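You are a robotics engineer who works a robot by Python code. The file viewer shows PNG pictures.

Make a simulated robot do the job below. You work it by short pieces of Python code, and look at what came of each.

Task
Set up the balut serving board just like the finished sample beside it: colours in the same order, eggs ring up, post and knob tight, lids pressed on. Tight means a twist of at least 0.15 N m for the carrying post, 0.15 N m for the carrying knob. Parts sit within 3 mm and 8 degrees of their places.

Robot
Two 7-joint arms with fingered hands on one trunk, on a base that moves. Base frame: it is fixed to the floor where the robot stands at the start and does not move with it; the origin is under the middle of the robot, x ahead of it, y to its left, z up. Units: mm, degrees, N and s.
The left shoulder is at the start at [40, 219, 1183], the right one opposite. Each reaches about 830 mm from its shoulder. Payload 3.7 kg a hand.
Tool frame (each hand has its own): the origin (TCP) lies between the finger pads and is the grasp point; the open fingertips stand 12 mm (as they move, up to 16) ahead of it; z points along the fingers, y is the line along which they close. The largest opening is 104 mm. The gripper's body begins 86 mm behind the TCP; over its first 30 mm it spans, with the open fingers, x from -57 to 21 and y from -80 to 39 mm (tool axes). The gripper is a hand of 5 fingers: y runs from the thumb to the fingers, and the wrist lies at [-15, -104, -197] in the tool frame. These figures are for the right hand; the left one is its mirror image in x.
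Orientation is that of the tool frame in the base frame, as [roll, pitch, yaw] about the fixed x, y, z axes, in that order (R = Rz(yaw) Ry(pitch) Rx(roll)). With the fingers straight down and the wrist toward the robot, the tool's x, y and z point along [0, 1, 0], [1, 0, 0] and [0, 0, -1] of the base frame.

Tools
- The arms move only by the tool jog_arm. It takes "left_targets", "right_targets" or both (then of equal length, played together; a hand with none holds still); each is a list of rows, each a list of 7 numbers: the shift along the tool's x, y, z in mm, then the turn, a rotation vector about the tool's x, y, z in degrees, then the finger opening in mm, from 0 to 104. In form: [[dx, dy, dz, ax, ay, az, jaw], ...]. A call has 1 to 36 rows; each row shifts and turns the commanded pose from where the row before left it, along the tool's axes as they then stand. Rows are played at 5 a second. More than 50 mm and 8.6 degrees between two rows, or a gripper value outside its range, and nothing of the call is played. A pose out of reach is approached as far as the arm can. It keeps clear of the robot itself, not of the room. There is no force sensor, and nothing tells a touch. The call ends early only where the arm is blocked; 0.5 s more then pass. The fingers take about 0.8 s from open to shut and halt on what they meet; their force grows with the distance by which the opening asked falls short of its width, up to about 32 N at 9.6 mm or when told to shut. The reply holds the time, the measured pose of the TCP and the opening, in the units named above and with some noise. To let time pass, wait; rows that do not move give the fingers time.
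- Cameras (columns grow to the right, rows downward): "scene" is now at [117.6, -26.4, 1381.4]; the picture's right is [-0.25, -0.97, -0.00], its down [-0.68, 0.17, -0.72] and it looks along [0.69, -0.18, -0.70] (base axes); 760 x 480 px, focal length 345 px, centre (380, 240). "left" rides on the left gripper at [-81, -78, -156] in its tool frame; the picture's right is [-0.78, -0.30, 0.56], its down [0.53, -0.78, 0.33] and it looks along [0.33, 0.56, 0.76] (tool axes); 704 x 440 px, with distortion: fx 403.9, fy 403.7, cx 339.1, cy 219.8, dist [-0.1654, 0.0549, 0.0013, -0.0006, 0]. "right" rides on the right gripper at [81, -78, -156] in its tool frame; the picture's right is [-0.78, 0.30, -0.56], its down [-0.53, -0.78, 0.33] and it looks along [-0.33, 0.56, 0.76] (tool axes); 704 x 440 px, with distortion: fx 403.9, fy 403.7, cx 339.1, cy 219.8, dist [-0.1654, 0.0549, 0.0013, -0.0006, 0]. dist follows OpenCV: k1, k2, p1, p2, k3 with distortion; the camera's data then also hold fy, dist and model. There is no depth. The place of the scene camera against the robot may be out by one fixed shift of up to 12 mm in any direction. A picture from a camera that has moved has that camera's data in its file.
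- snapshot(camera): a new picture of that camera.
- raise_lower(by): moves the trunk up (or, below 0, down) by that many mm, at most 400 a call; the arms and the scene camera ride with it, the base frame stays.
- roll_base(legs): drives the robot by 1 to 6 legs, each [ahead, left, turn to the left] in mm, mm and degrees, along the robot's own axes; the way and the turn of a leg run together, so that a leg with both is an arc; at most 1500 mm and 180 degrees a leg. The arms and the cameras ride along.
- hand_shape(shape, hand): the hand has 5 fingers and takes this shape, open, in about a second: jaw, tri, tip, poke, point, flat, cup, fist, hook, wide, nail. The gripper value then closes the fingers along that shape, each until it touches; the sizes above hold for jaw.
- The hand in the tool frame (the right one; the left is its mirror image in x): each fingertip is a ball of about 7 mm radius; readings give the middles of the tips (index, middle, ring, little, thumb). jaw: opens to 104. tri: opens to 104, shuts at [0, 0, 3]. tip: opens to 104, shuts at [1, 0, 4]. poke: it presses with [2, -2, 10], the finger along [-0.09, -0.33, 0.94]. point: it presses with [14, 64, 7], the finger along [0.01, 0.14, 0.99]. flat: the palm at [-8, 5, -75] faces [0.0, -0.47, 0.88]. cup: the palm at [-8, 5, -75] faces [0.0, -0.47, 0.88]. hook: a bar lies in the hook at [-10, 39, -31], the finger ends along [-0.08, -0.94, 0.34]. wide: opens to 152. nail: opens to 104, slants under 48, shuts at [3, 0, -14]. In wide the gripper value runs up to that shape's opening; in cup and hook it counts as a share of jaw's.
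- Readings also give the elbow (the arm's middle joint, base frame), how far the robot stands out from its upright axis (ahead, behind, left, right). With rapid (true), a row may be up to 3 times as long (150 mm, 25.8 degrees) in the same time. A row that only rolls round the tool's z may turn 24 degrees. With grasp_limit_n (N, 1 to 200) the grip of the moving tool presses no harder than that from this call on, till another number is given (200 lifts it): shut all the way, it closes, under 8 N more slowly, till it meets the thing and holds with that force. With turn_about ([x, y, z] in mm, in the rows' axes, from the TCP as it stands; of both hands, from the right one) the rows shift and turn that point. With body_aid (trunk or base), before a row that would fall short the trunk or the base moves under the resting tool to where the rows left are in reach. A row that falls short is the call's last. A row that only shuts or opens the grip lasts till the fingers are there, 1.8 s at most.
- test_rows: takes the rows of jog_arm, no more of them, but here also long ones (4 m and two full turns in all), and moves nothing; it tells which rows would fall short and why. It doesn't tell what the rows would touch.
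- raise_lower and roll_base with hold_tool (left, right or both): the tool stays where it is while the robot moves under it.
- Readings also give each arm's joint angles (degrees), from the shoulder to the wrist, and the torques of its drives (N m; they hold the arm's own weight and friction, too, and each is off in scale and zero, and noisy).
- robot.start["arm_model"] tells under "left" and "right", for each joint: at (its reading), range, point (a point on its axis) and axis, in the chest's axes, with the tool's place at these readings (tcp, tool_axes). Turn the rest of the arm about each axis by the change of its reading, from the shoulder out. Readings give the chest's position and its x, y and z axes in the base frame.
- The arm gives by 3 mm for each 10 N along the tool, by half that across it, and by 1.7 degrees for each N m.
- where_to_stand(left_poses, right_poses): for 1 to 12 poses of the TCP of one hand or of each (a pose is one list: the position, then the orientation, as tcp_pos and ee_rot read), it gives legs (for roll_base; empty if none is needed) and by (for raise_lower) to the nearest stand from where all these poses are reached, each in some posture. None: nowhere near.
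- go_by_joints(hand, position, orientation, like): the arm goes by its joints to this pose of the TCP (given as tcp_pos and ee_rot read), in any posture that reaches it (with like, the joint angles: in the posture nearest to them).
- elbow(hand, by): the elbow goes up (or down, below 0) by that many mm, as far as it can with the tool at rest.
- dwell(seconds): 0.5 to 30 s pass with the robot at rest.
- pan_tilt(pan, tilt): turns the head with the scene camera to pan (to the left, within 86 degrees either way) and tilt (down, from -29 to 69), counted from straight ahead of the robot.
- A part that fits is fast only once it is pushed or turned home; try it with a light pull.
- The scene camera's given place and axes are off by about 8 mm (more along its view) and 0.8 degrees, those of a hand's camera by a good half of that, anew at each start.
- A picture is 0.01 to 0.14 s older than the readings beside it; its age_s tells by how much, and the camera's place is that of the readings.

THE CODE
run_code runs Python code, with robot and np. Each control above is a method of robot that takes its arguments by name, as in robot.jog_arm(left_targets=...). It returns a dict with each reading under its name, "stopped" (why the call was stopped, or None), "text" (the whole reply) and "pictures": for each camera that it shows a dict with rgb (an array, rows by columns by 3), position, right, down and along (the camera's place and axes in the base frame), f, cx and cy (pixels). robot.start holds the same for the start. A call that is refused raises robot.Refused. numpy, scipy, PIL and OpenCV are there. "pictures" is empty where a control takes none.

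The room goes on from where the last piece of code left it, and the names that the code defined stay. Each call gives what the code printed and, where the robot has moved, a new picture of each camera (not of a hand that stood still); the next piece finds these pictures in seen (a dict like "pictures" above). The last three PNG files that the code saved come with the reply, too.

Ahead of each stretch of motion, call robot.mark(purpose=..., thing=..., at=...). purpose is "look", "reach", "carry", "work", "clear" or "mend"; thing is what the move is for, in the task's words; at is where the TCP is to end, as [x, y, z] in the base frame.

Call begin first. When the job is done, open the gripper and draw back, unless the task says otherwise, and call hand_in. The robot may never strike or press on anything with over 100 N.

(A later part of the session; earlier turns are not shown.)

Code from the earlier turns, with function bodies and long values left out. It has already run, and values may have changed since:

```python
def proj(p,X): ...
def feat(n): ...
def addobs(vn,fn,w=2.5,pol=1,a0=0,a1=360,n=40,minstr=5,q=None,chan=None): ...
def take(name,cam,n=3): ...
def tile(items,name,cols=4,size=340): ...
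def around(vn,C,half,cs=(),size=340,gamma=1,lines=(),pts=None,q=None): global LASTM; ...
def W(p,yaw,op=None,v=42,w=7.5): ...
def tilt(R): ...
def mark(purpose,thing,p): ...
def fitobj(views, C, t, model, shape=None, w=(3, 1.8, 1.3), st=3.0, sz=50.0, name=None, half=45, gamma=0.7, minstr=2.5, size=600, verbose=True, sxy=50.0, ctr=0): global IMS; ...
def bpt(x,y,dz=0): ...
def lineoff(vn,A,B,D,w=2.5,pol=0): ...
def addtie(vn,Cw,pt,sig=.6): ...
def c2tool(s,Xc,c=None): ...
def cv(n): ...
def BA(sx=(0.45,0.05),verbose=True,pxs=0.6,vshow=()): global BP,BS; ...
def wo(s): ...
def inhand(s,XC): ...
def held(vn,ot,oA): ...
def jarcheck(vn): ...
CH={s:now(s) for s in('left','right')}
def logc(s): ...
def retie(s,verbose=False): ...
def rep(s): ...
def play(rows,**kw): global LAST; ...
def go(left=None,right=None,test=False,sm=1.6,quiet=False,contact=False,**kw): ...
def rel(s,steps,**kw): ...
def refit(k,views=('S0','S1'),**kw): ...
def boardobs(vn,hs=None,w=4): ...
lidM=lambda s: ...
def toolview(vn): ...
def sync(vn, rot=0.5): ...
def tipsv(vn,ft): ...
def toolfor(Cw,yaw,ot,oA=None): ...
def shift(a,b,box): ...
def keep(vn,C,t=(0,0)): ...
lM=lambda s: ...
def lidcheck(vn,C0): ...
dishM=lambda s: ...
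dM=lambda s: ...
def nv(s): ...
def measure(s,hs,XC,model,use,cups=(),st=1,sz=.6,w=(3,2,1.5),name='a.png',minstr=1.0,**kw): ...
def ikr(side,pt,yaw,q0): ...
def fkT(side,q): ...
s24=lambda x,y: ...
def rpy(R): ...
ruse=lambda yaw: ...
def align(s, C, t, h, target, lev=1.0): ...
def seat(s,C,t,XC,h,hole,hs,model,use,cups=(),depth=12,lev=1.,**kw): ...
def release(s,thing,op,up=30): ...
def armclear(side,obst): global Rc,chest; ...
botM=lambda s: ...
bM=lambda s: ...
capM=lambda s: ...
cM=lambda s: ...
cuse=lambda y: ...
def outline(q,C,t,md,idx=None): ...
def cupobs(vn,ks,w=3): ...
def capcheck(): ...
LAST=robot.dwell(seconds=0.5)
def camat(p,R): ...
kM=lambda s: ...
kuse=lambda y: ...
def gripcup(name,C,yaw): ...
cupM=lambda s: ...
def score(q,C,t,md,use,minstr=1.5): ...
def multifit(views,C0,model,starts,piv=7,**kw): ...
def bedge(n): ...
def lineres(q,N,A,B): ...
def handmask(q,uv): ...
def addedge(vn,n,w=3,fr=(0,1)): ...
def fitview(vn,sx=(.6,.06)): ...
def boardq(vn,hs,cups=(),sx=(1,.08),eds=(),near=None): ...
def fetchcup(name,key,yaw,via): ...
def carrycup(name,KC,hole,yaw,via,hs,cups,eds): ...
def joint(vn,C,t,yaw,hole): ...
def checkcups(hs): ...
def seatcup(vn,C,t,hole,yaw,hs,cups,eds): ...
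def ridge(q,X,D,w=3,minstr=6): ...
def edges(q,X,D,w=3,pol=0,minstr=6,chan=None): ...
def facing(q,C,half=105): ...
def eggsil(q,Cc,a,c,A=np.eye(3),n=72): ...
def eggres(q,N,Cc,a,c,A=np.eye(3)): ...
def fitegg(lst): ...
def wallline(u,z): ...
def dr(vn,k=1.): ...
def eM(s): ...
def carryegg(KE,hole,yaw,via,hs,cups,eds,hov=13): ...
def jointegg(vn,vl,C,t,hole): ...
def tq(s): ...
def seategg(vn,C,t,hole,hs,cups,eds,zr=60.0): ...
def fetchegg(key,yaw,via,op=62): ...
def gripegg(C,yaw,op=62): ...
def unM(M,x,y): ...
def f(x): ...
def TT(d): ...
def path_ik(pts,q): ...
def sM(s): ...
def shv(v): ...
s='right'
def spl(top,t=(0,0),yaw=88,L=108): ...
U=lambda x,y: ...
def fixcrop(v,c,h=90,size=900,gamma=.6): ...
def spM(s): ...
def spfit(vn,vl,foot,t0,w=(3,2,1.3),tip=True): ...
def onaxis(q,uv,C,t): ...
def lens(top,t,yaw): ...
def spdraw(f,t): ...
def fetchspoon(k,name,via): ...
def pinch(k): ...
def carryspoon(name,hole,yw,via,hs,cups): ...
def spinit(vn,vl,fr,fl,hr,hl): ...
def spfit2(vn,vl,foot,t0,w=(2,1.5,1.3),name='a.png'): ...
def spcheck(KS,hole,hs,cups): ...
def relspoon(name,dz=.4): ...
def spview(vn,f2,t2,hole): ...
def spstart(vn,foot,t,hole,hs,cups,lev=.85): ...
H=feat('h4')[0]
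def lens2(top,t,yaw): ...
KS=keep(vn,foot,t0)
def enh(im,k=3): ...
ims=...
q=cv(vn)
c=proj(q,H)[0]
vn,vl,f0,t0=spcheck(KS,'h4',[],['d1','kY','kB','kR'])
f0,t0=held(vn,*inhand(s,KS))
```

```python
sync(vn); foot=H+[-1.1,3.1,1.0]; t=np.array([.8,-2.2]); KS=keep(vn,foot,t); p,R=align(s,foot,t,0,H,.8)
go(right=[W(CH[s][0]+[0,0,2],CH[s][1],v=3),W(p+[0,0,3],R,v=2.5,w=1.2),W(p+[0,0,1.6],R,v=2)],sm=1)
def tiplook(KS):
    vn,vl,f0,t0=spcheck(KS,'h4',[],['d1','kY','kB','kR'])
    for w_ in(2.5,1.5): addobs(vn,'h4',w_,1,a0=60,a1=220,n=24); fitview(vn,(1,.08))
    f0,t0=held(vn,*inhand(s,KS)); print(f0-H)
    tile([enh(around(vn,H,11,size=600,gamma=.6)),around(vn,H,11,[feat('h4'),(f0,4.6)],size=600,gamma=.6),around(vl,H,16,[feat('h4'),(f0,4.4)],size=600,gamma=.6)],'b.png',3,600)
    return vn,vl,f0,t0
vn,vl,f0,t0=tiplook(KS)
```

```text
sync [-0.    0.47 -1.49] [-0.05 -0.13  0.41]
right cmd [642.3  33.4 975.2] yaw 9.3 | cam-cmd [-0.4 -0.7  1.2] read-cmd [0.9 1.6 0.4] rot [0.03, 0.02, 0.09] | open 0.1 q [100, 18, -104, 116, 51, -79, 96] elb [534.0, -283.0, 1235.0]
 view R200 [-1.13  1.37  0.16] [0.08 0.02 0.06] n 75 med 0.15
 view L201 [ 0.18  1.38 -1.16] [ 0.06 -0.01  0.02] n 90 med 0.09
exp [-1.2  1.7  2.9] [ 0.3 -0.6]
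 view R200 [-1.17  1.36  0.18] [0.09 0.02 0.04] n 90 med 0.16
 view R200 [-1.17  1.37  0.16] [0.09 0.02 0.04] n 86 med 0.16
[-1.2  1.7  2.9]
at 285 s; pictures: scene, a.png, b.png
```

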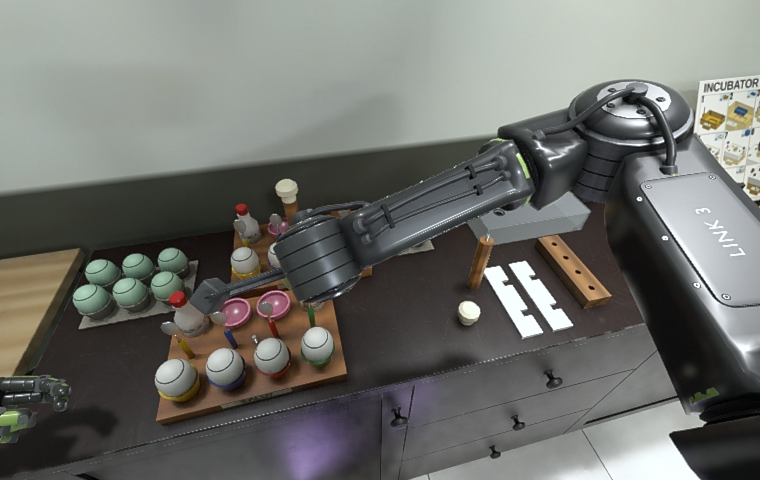

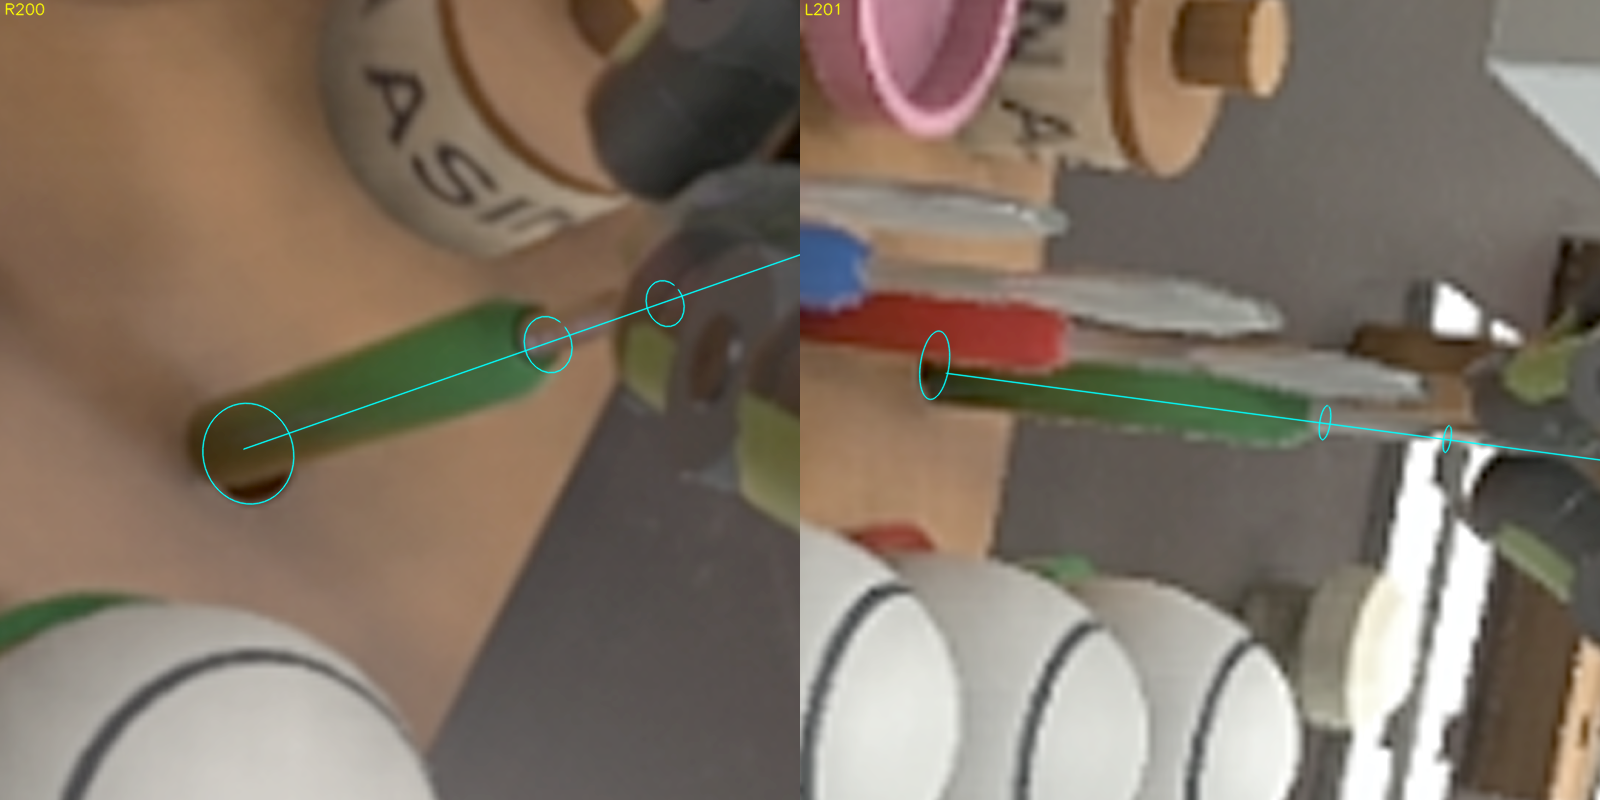

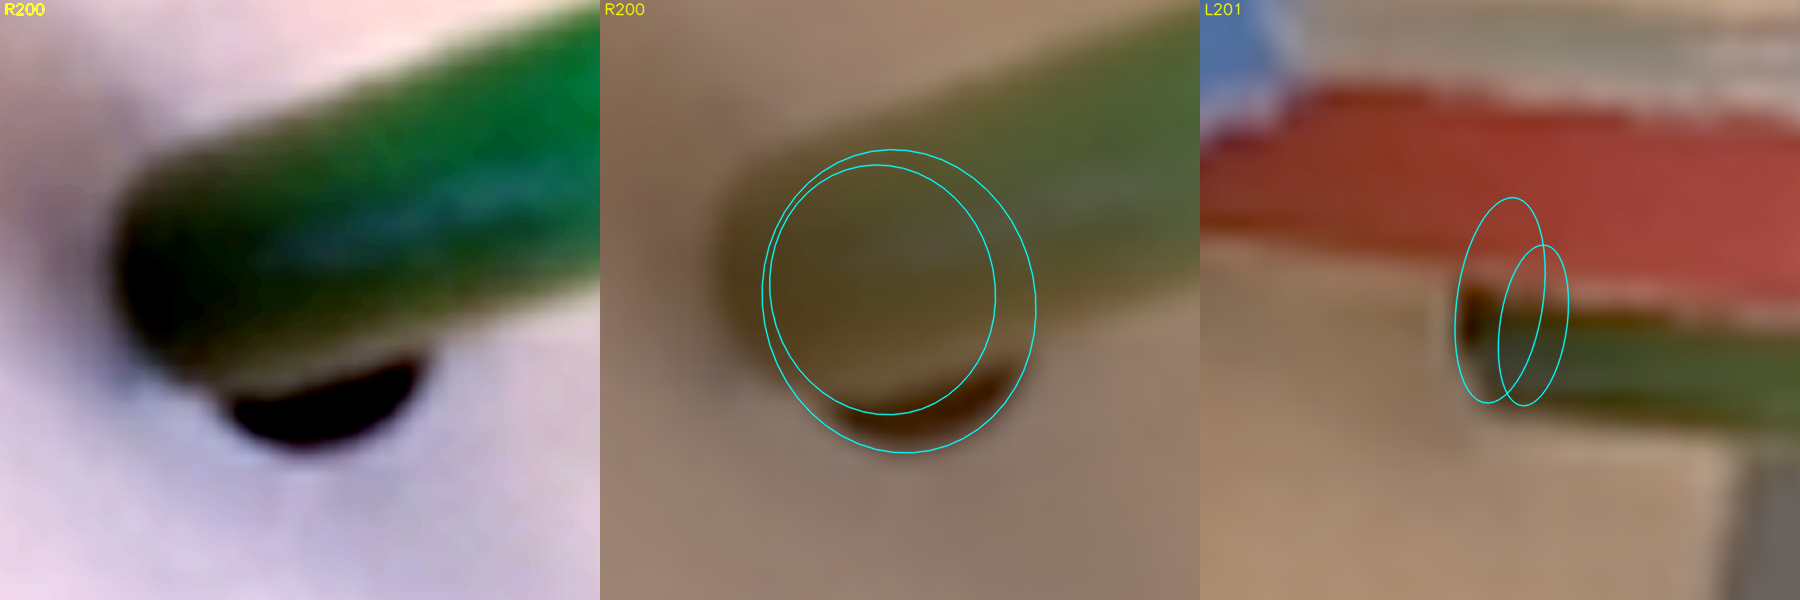

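```python
print(LAST['right_fingertips'],LAST['right_opening'])
take('Rx','right',4)
tile([fixcrop(v,(310,312),65,640) for v in('R190','R192','R196','R198','R200','Rx')],'a.png',3,640)
tile([around(v,H+[0,0,85],36,size=480,gamma=.7) for v in('L193','L197','L199','L201')],'b.png',4,480)
```

```text
[[9.1, 5.9, 3.4], [-8.6, 6.5, 4.1], [-24.6, -4.6, -66.6], [-37.3, -5.7, -70.8], [0.4, -9.2, 1.9]] 0.1
at 285 s; pictures: a.png, b.png
```

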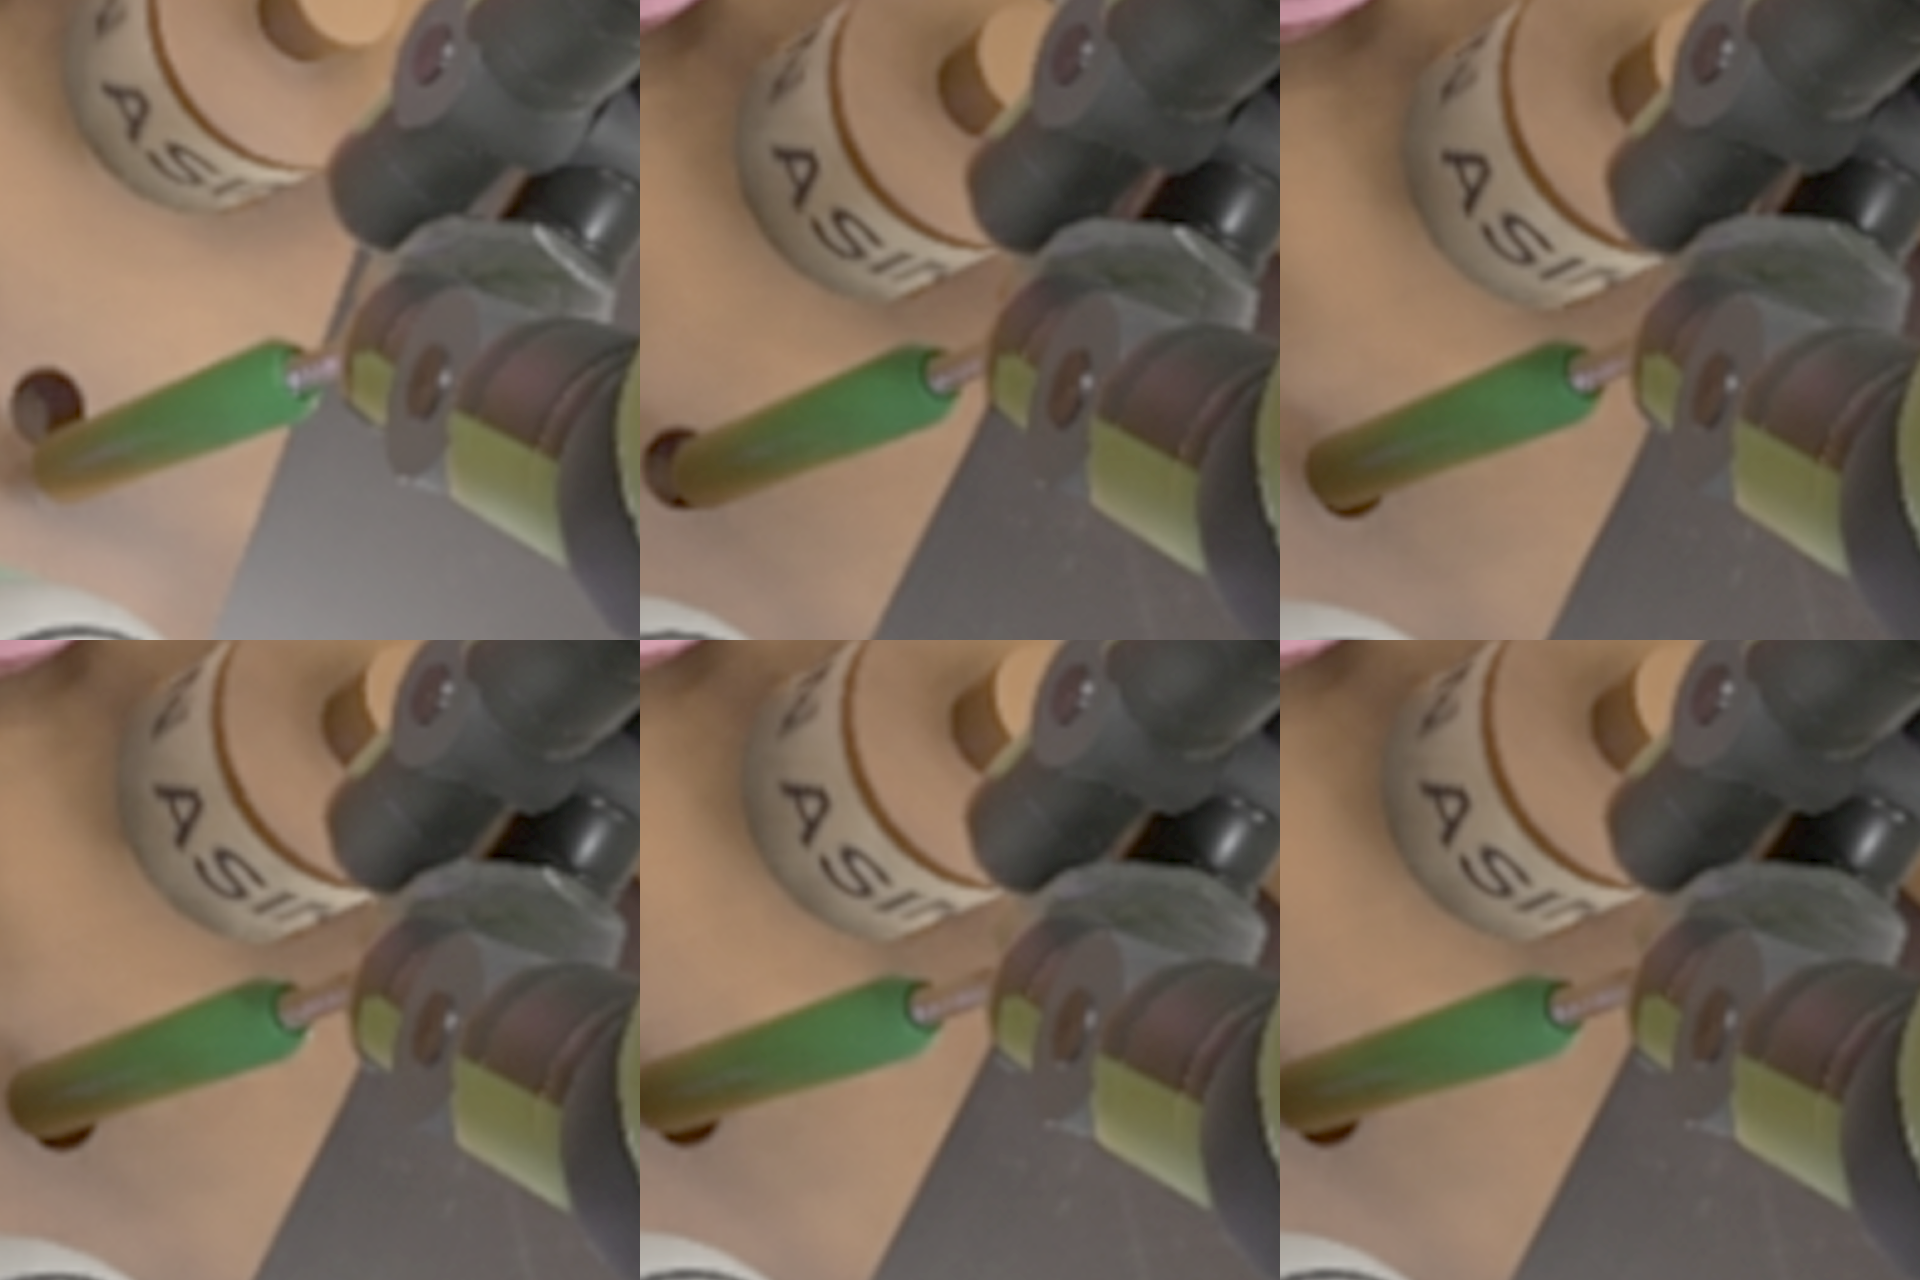

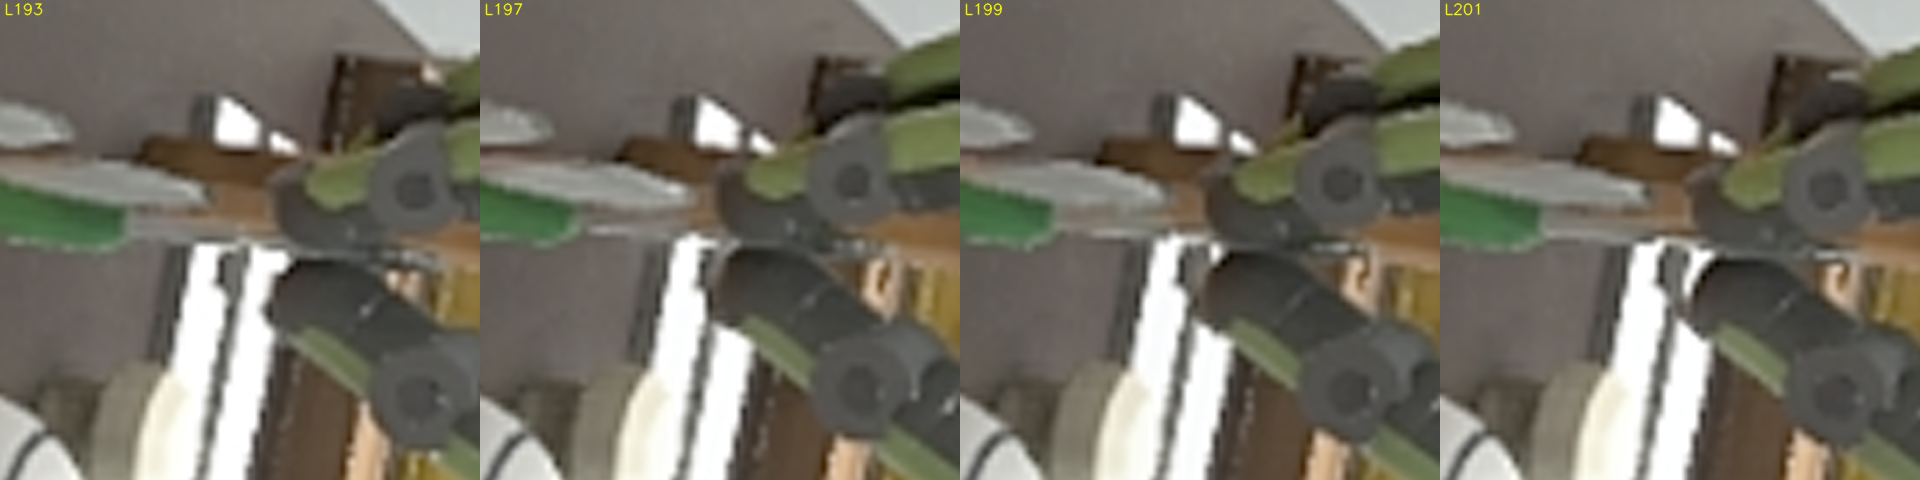

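```python
sync(vn); q,ql=cv(vn),cv(vl)
foot,t,_=fitobj([(q,[(0,.1,1),(1,.2,1),(4,)+facing(q,H,60)]),(ql,[(1,)])],H+[-.9,3.1,.5],[.3,-1.5],spM,st=1.5,sz=.3,half=55,ctr=45,w=(2,1.5,1.3),minstr=1.5,name='c.png',size=700)
print(foot-H); KS=keep(vn,foot,t)
rel(s,[([0,0,3.2],None,None,3),(H-foot+[0,0,foot[2]-H[2]],None,None,2)],sm=1)
vn,vl,f0,t0=tiplook(KS)
```

```text
sync [-1.05  1.45  1.33] [0.12 0.05 0.13]
 C [638.86  34.6  875.37] lean [ 0.73 -1.42] shape [] sd [0.2  0.19 0.3  0.5  0.45] n 53 med 0.15
[-1.7  3.8  0.5]
right cmd [642.9  31.1 979.7] yaw 9.3 | cam-cmd [ 0.8 -0.3 -1. ] read-cmd [ 0.8 -1.7 -1.6] rot [-0.15, -0.06, 0.07] | open 2.0 q [101, 19, -104, 116, 52, -78, 96] elb [530.0, -284.0, 1238.0]
 view R202 [-1.05 -0.65 -0.38] [0.01 0.05 0.04] n 73 med 0.13
 view L203 [ 0.18  1.53 -1.19] [ 0.06 -0.01  0.02] n 93 med 0.10
exp [ 0.4 -0.8  2.4] [ 0.7 -1.2]
 view R202 [-1.09 -0.56 -0.56] [ 0.05  0.03 -0.03] n 97 med 0.11
 view R202 [-1.09 -0.56 -0.56] [ 0.05  0.03 -0.03] n 97 med 0.11
[ 0.2 -0.7  2.1]
at 286 s; pictures: scene, right, c.png, a.png, b.png
```

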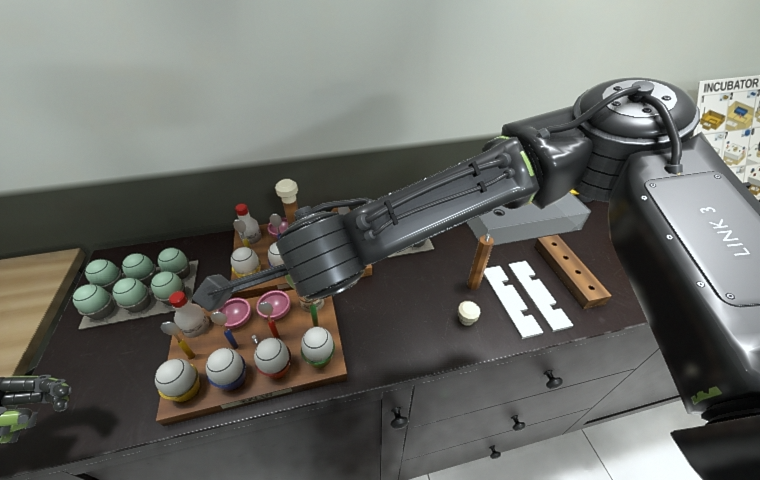

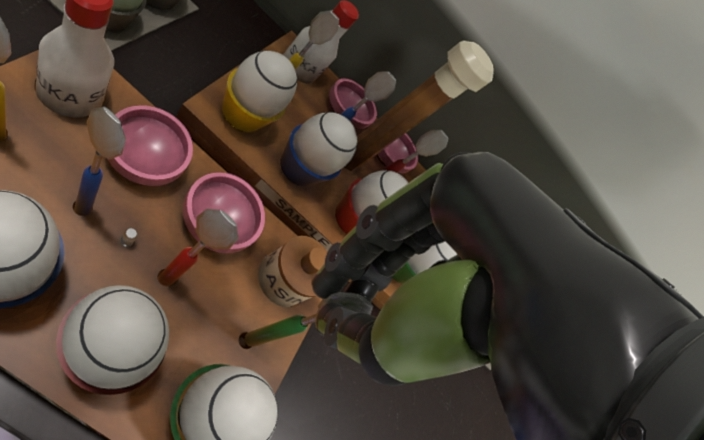

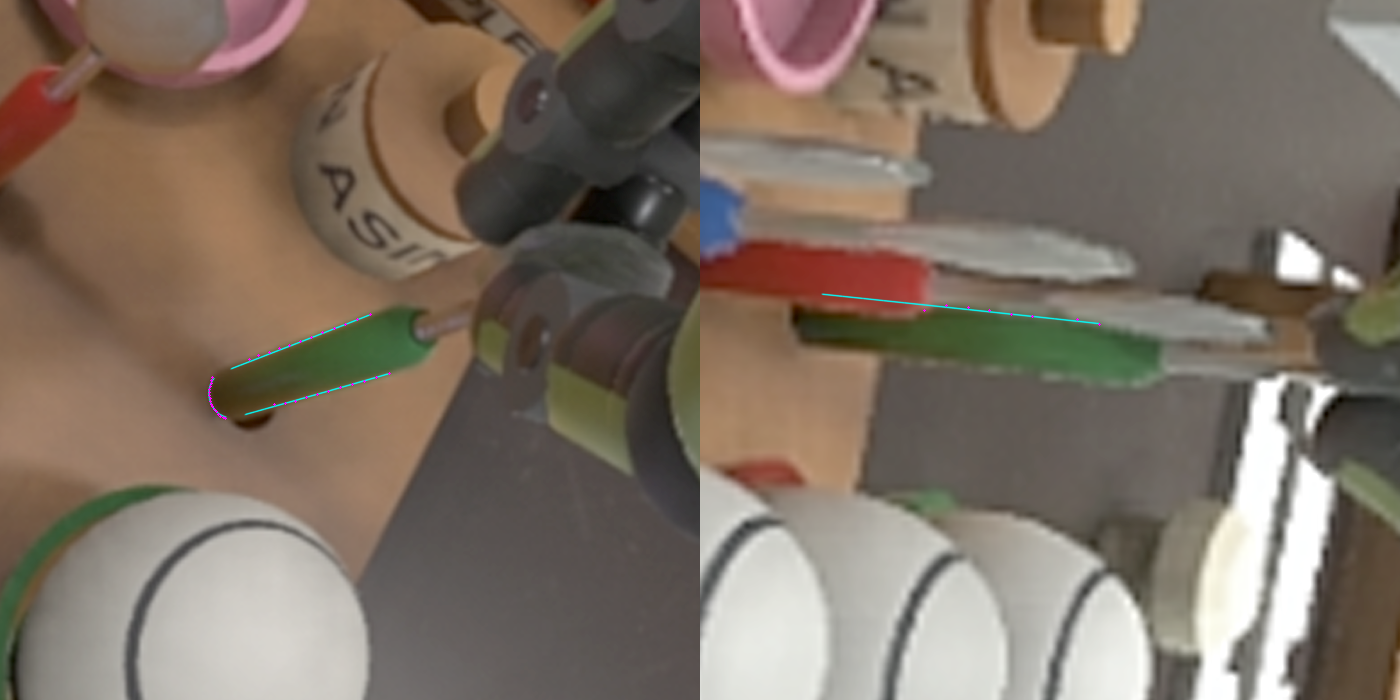

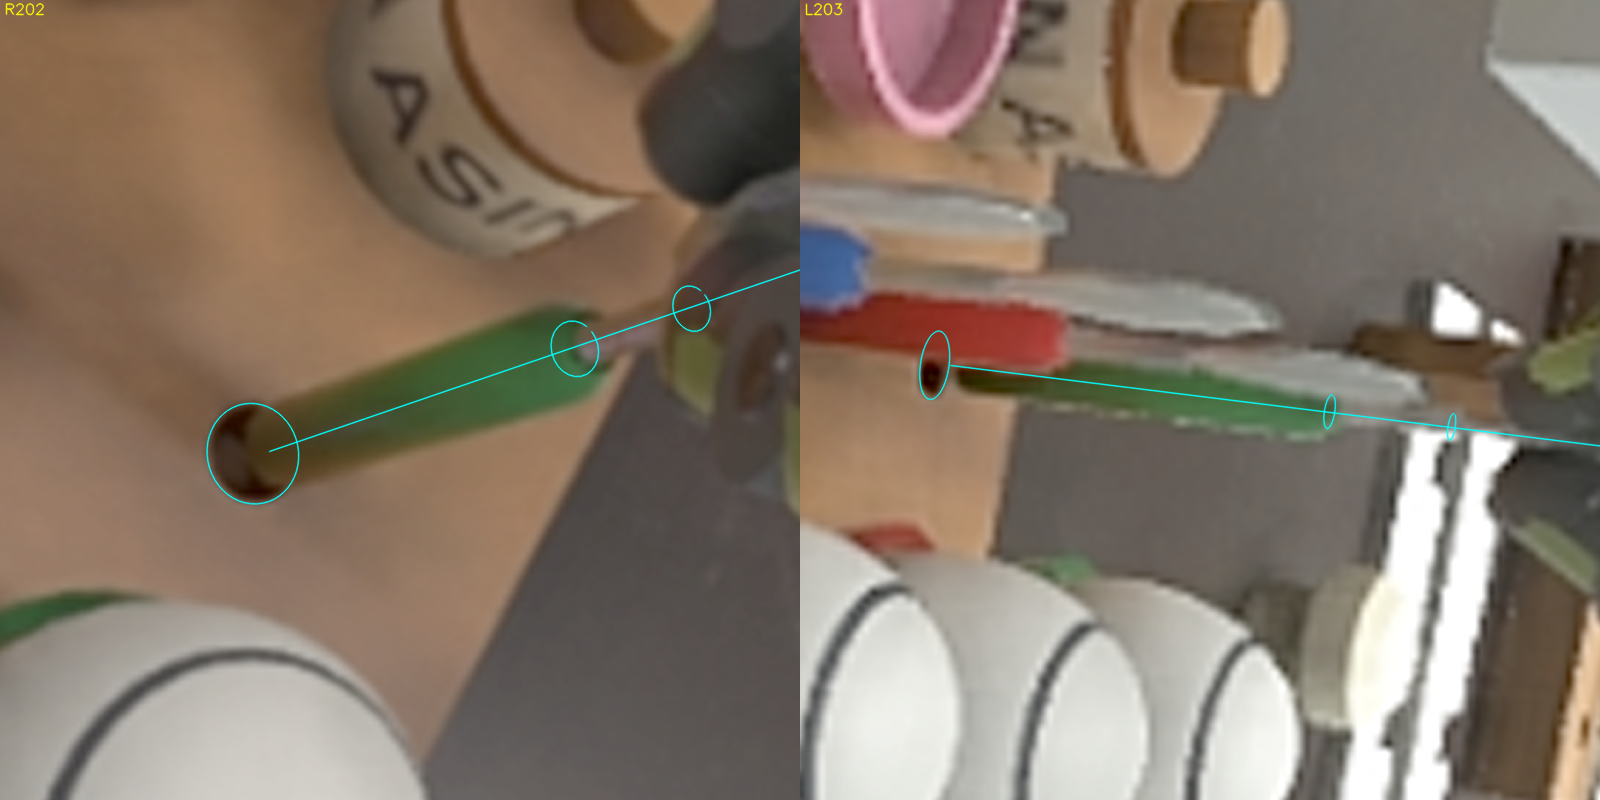

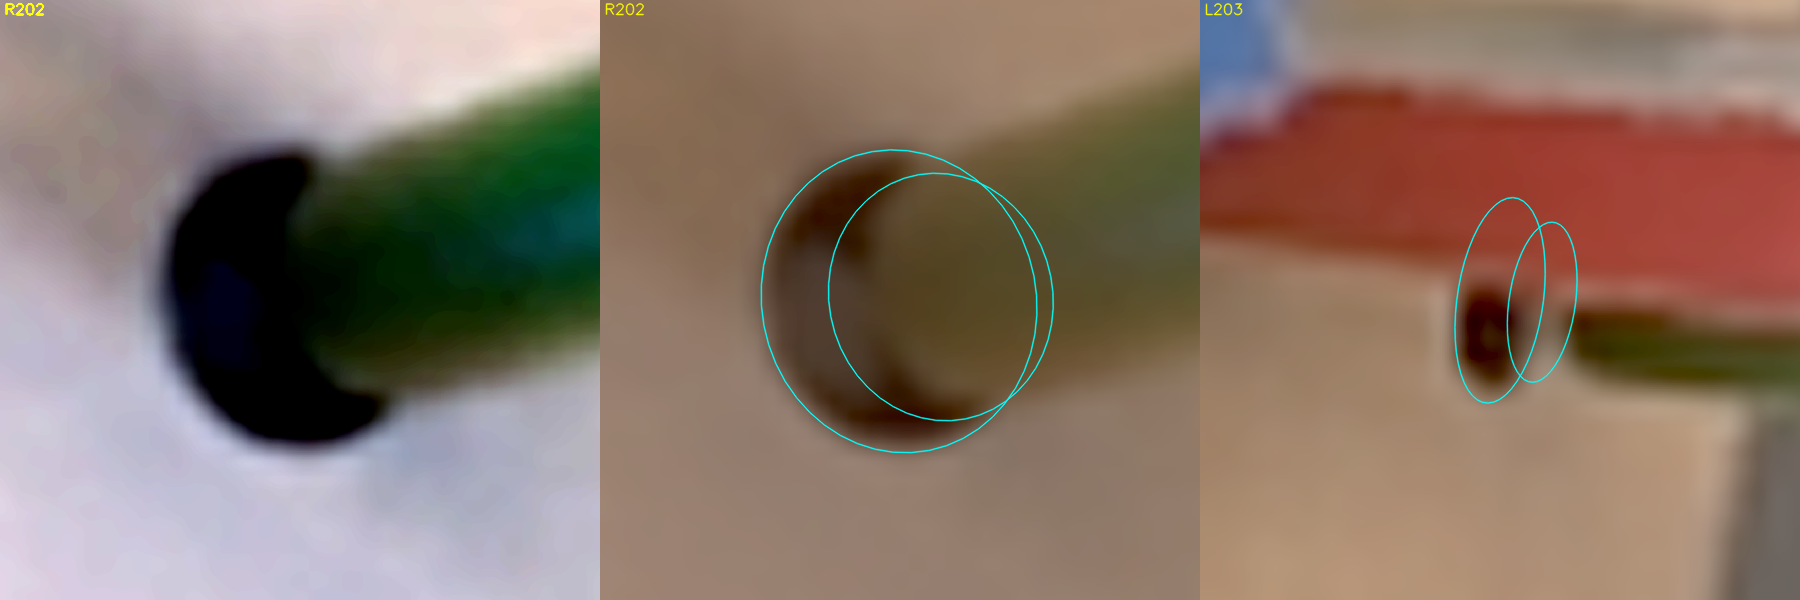

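```python
foot=H+[.6,-.9,4.7]; t=np.array([.7,-1.3]); KS=keep(vn,foot,t); sync(vn,0)
rel(s,[([-.5,.6,-3.8],None,None,1.5)],sm=1)
vn,vl,f0,t0=tiplook(KS)
```

```text
sync [ 0.17 -0.37 -1.53] [-0.1  -0.02  0.04]
right cmd [642.6  31.3 974.4] yaw 9.3 | cam-cmd [ 0.4  0.1 -0.1] read-cmd [ 1.  -0.8 -0.1] rot [-0.07, -0.06, 0.01] | open 2.0 q [102, 19, -105, 116, 52, -78, 96] elb [531.0, -286.0, 1239.0]
 view R204 [-0.38 -0.9   0.84] [-0.01  0.01  0.03] n 75 med 0.12
 view L205 [ 0.13  1.76 -1.13] [ 0.05 -0.    0.02] n 95 med 0.08
exp [ 0.8 -0.5  1.7] [ 0.7 -1.3]
 view R204 [-0.44 -0.91  0.86] [0.01 0.01 0.01] n 99 med 0.09
 view R204 [-0.44 -0.91  0.86] [0.01 0.01 0.01] n 99 med 0.09
[ 0.7 -0.5  1.7]
at 287 s; pictures: scene, right, a.png, b.png
```

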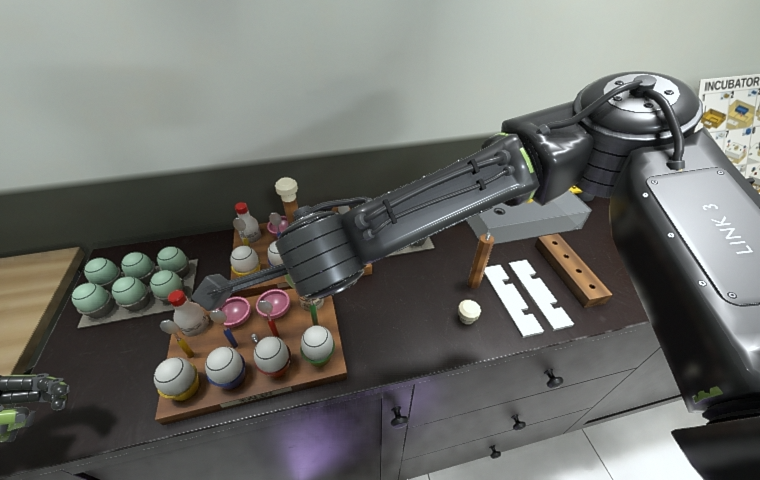

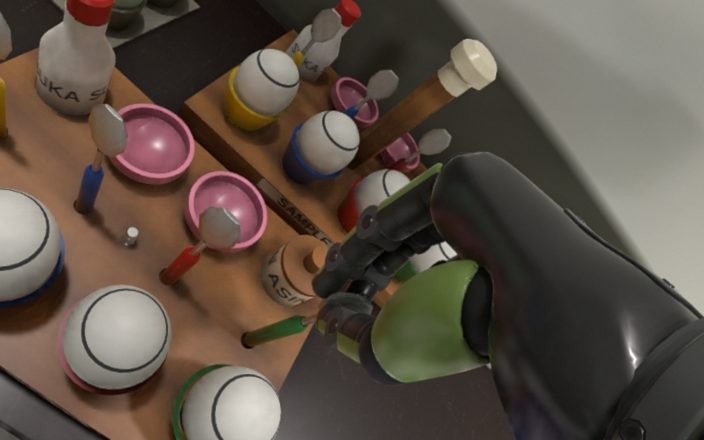

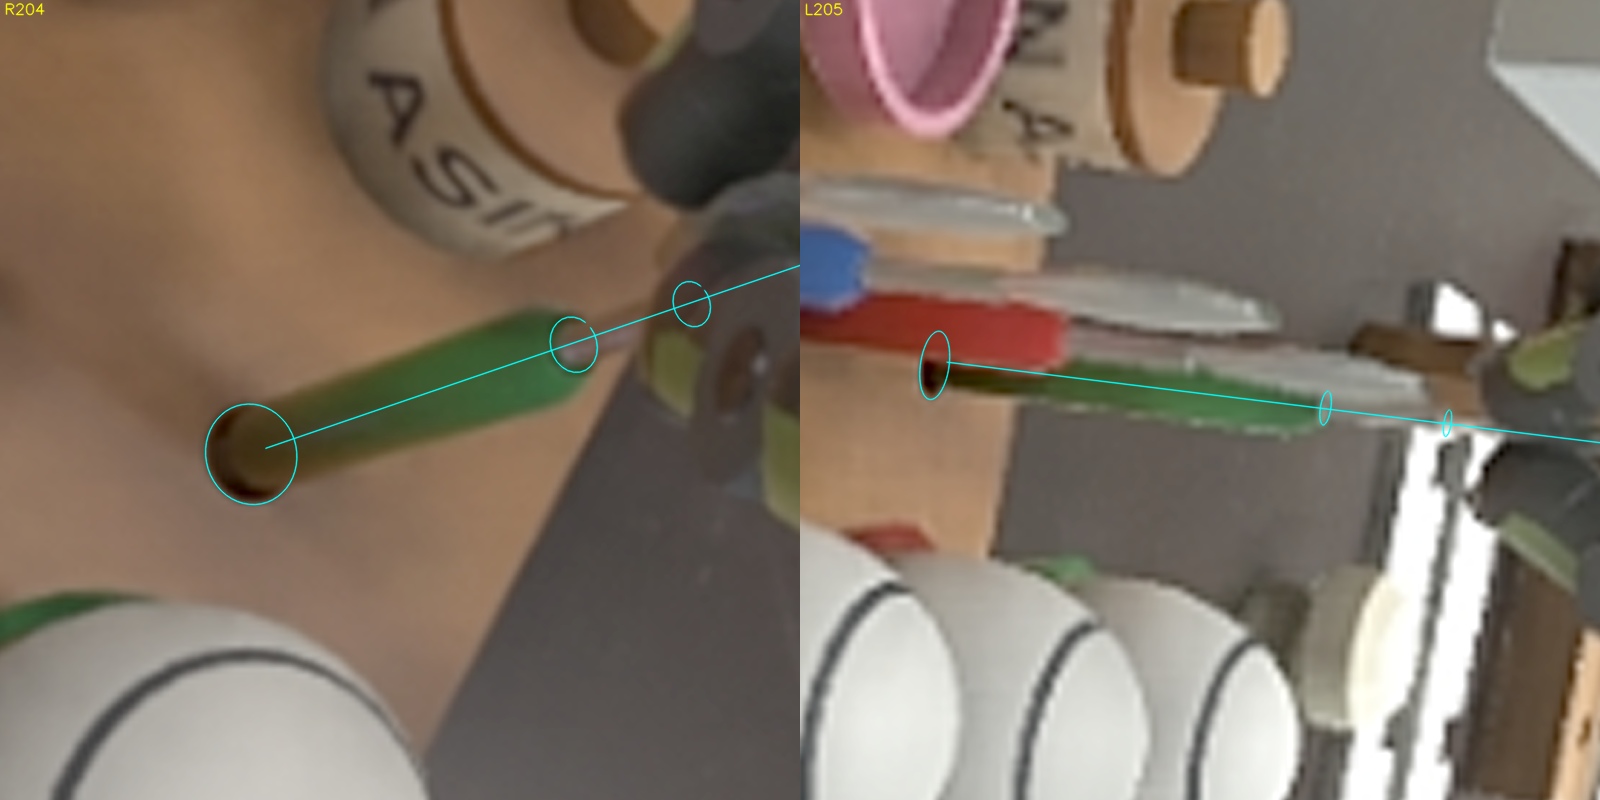

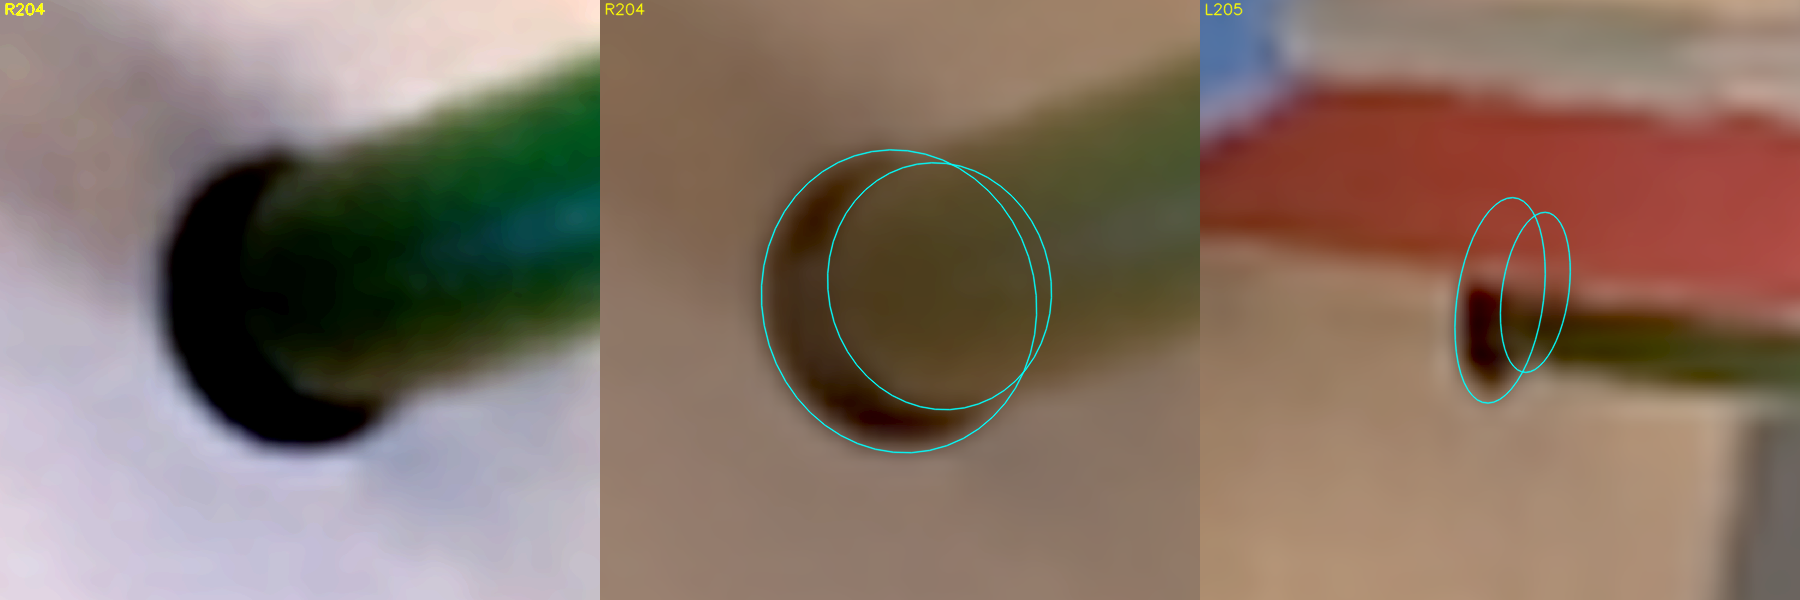

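```python
mark('carry','green spoon',H+[0,0,85])
rel(s,[([-.9,.2,-.6],None,None,1),([0,0,-4.2],None,None,1.5)],sm=1,contact=True); print(tq(s))
vn,vl,f0,t0=tiplook(KS)
```

```text
right cmd [641.7  31.5 969.6] yaw 9.3 | cam-cmd [-1.2 -1.7  0.9] read-cmd [ 0.5 -1.2 -0.8] rot [-0.05, -0.09, -0.03] | open 2.0 q [101, 19, -106, 117, 51, -78, 97] elb [531.0, -283.0, 1232.0]
[14.43, 1.15, 5.28, -0.34, -0.83, -0.17, 0.24]
 view R206 [ 0.87  0.02 -0.43] [ 0.01 -0.03  0.12] n 87 med 0.17
 view L207 [ 0.2   1.57 -1.23] [ 0.06 -0.01  0.02] n 90 med 0.09
exp [-0.2 -0.9 -3.3] [ 0.6 -1.4]
 view R206 [ 0.84  0.04 -0.55] [ 0.03 -0.04  0.1 ] n 111 med 0.15
 view R206 [ 0.84  0.04 -0.55] [ 0.03 -0.04  0.1 ] n 111 med 0.15
[-0.2 -0.9 -3.4]
at 288 s; pictures: scene, right, a.png, b.png
```

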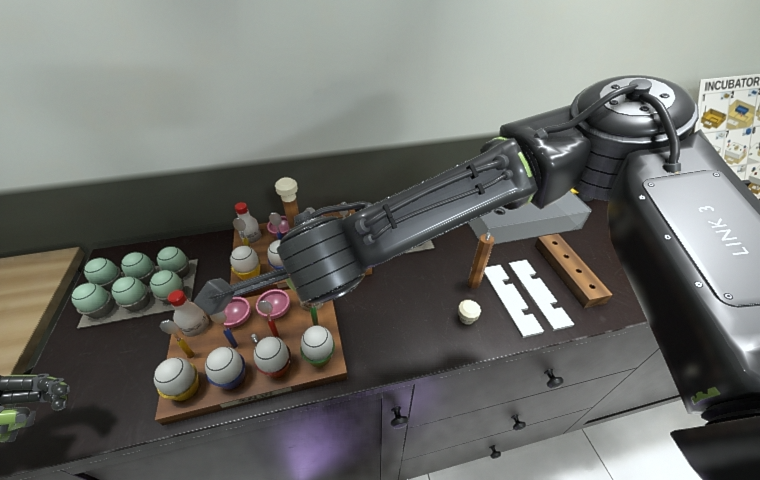

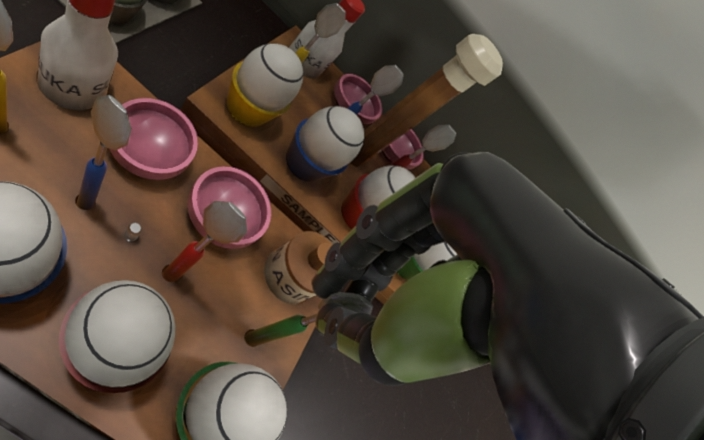

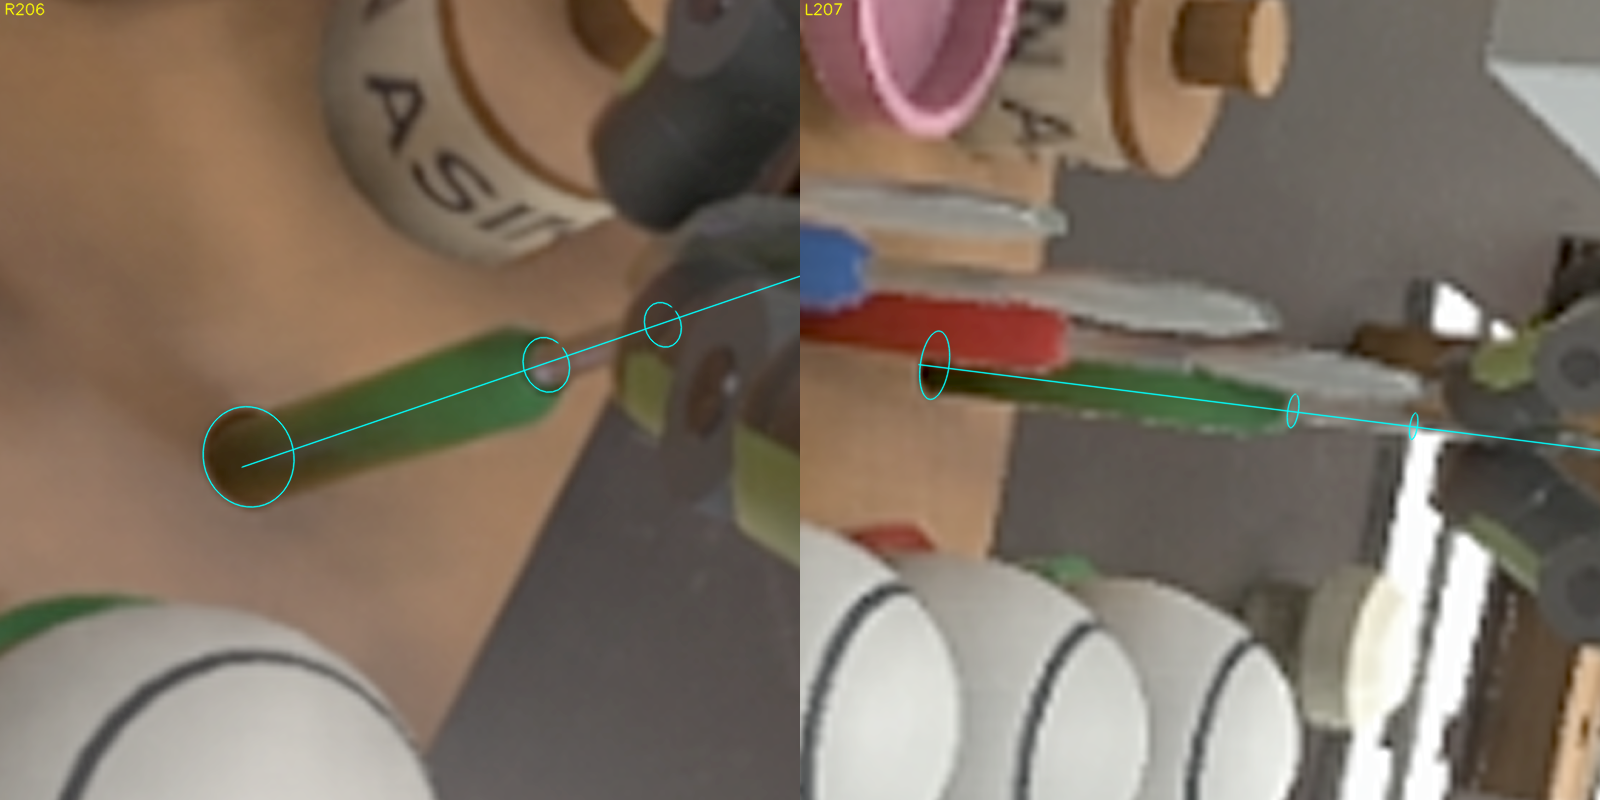

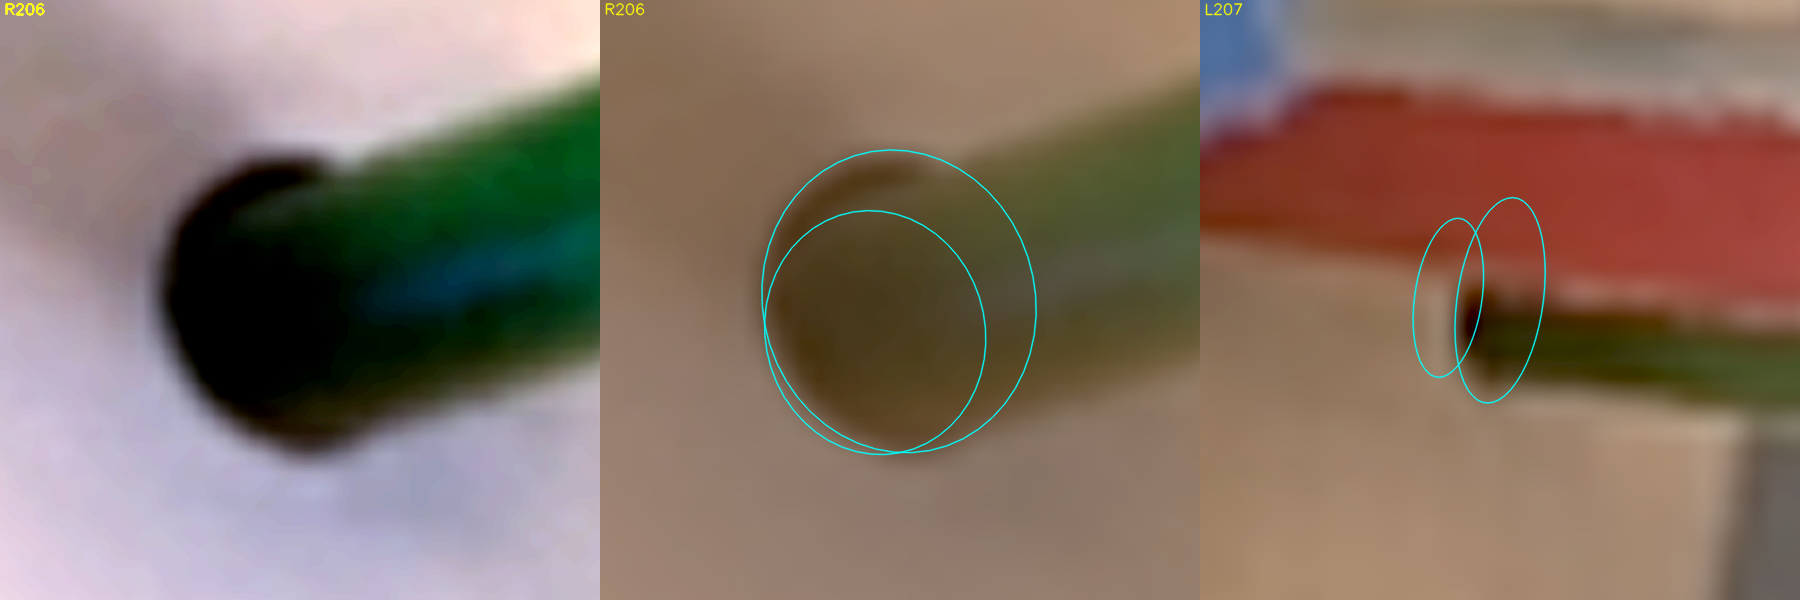

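```python
p,R=align(s,f0,t0,0,H+[0,-.4,-14.2],.8)
go(right=[W(p,R,v=3.5)],sm=1,contact=True); print(tq(s))
vn,vl,f0,t0=spcheck(KS,'h4',[],['d1','kY','kB','kR'])
```

```text
right cmd [641.   33.9 958.8] yaw 9.4 | cam-cmd [0.3 0.8 2.8] read-cmd [ 1.3 -1.1  1.3] rot [0.2, -0.18, 0.04] | open 2.0 q [100, 18, -107, 116, 49, -78, 98] elb [536.0, -277.0, 1230.0]
[15.19, 1.13, 4.6, 0.18, -0.7, -0.26, 0.25]
 view R208 [-0.2   0.14  0.61] [0.01 0.   0.  ] n 38 med 0.22
 view L209 [ 0.18  1.59 -1.26] [ 0.06 -0.    0.02] n 90 med 0.08
exp [  0.3   2.3 -11.2] [ 0.1 -0.5]
at 290 s; pictures: scene, right, a.png
```

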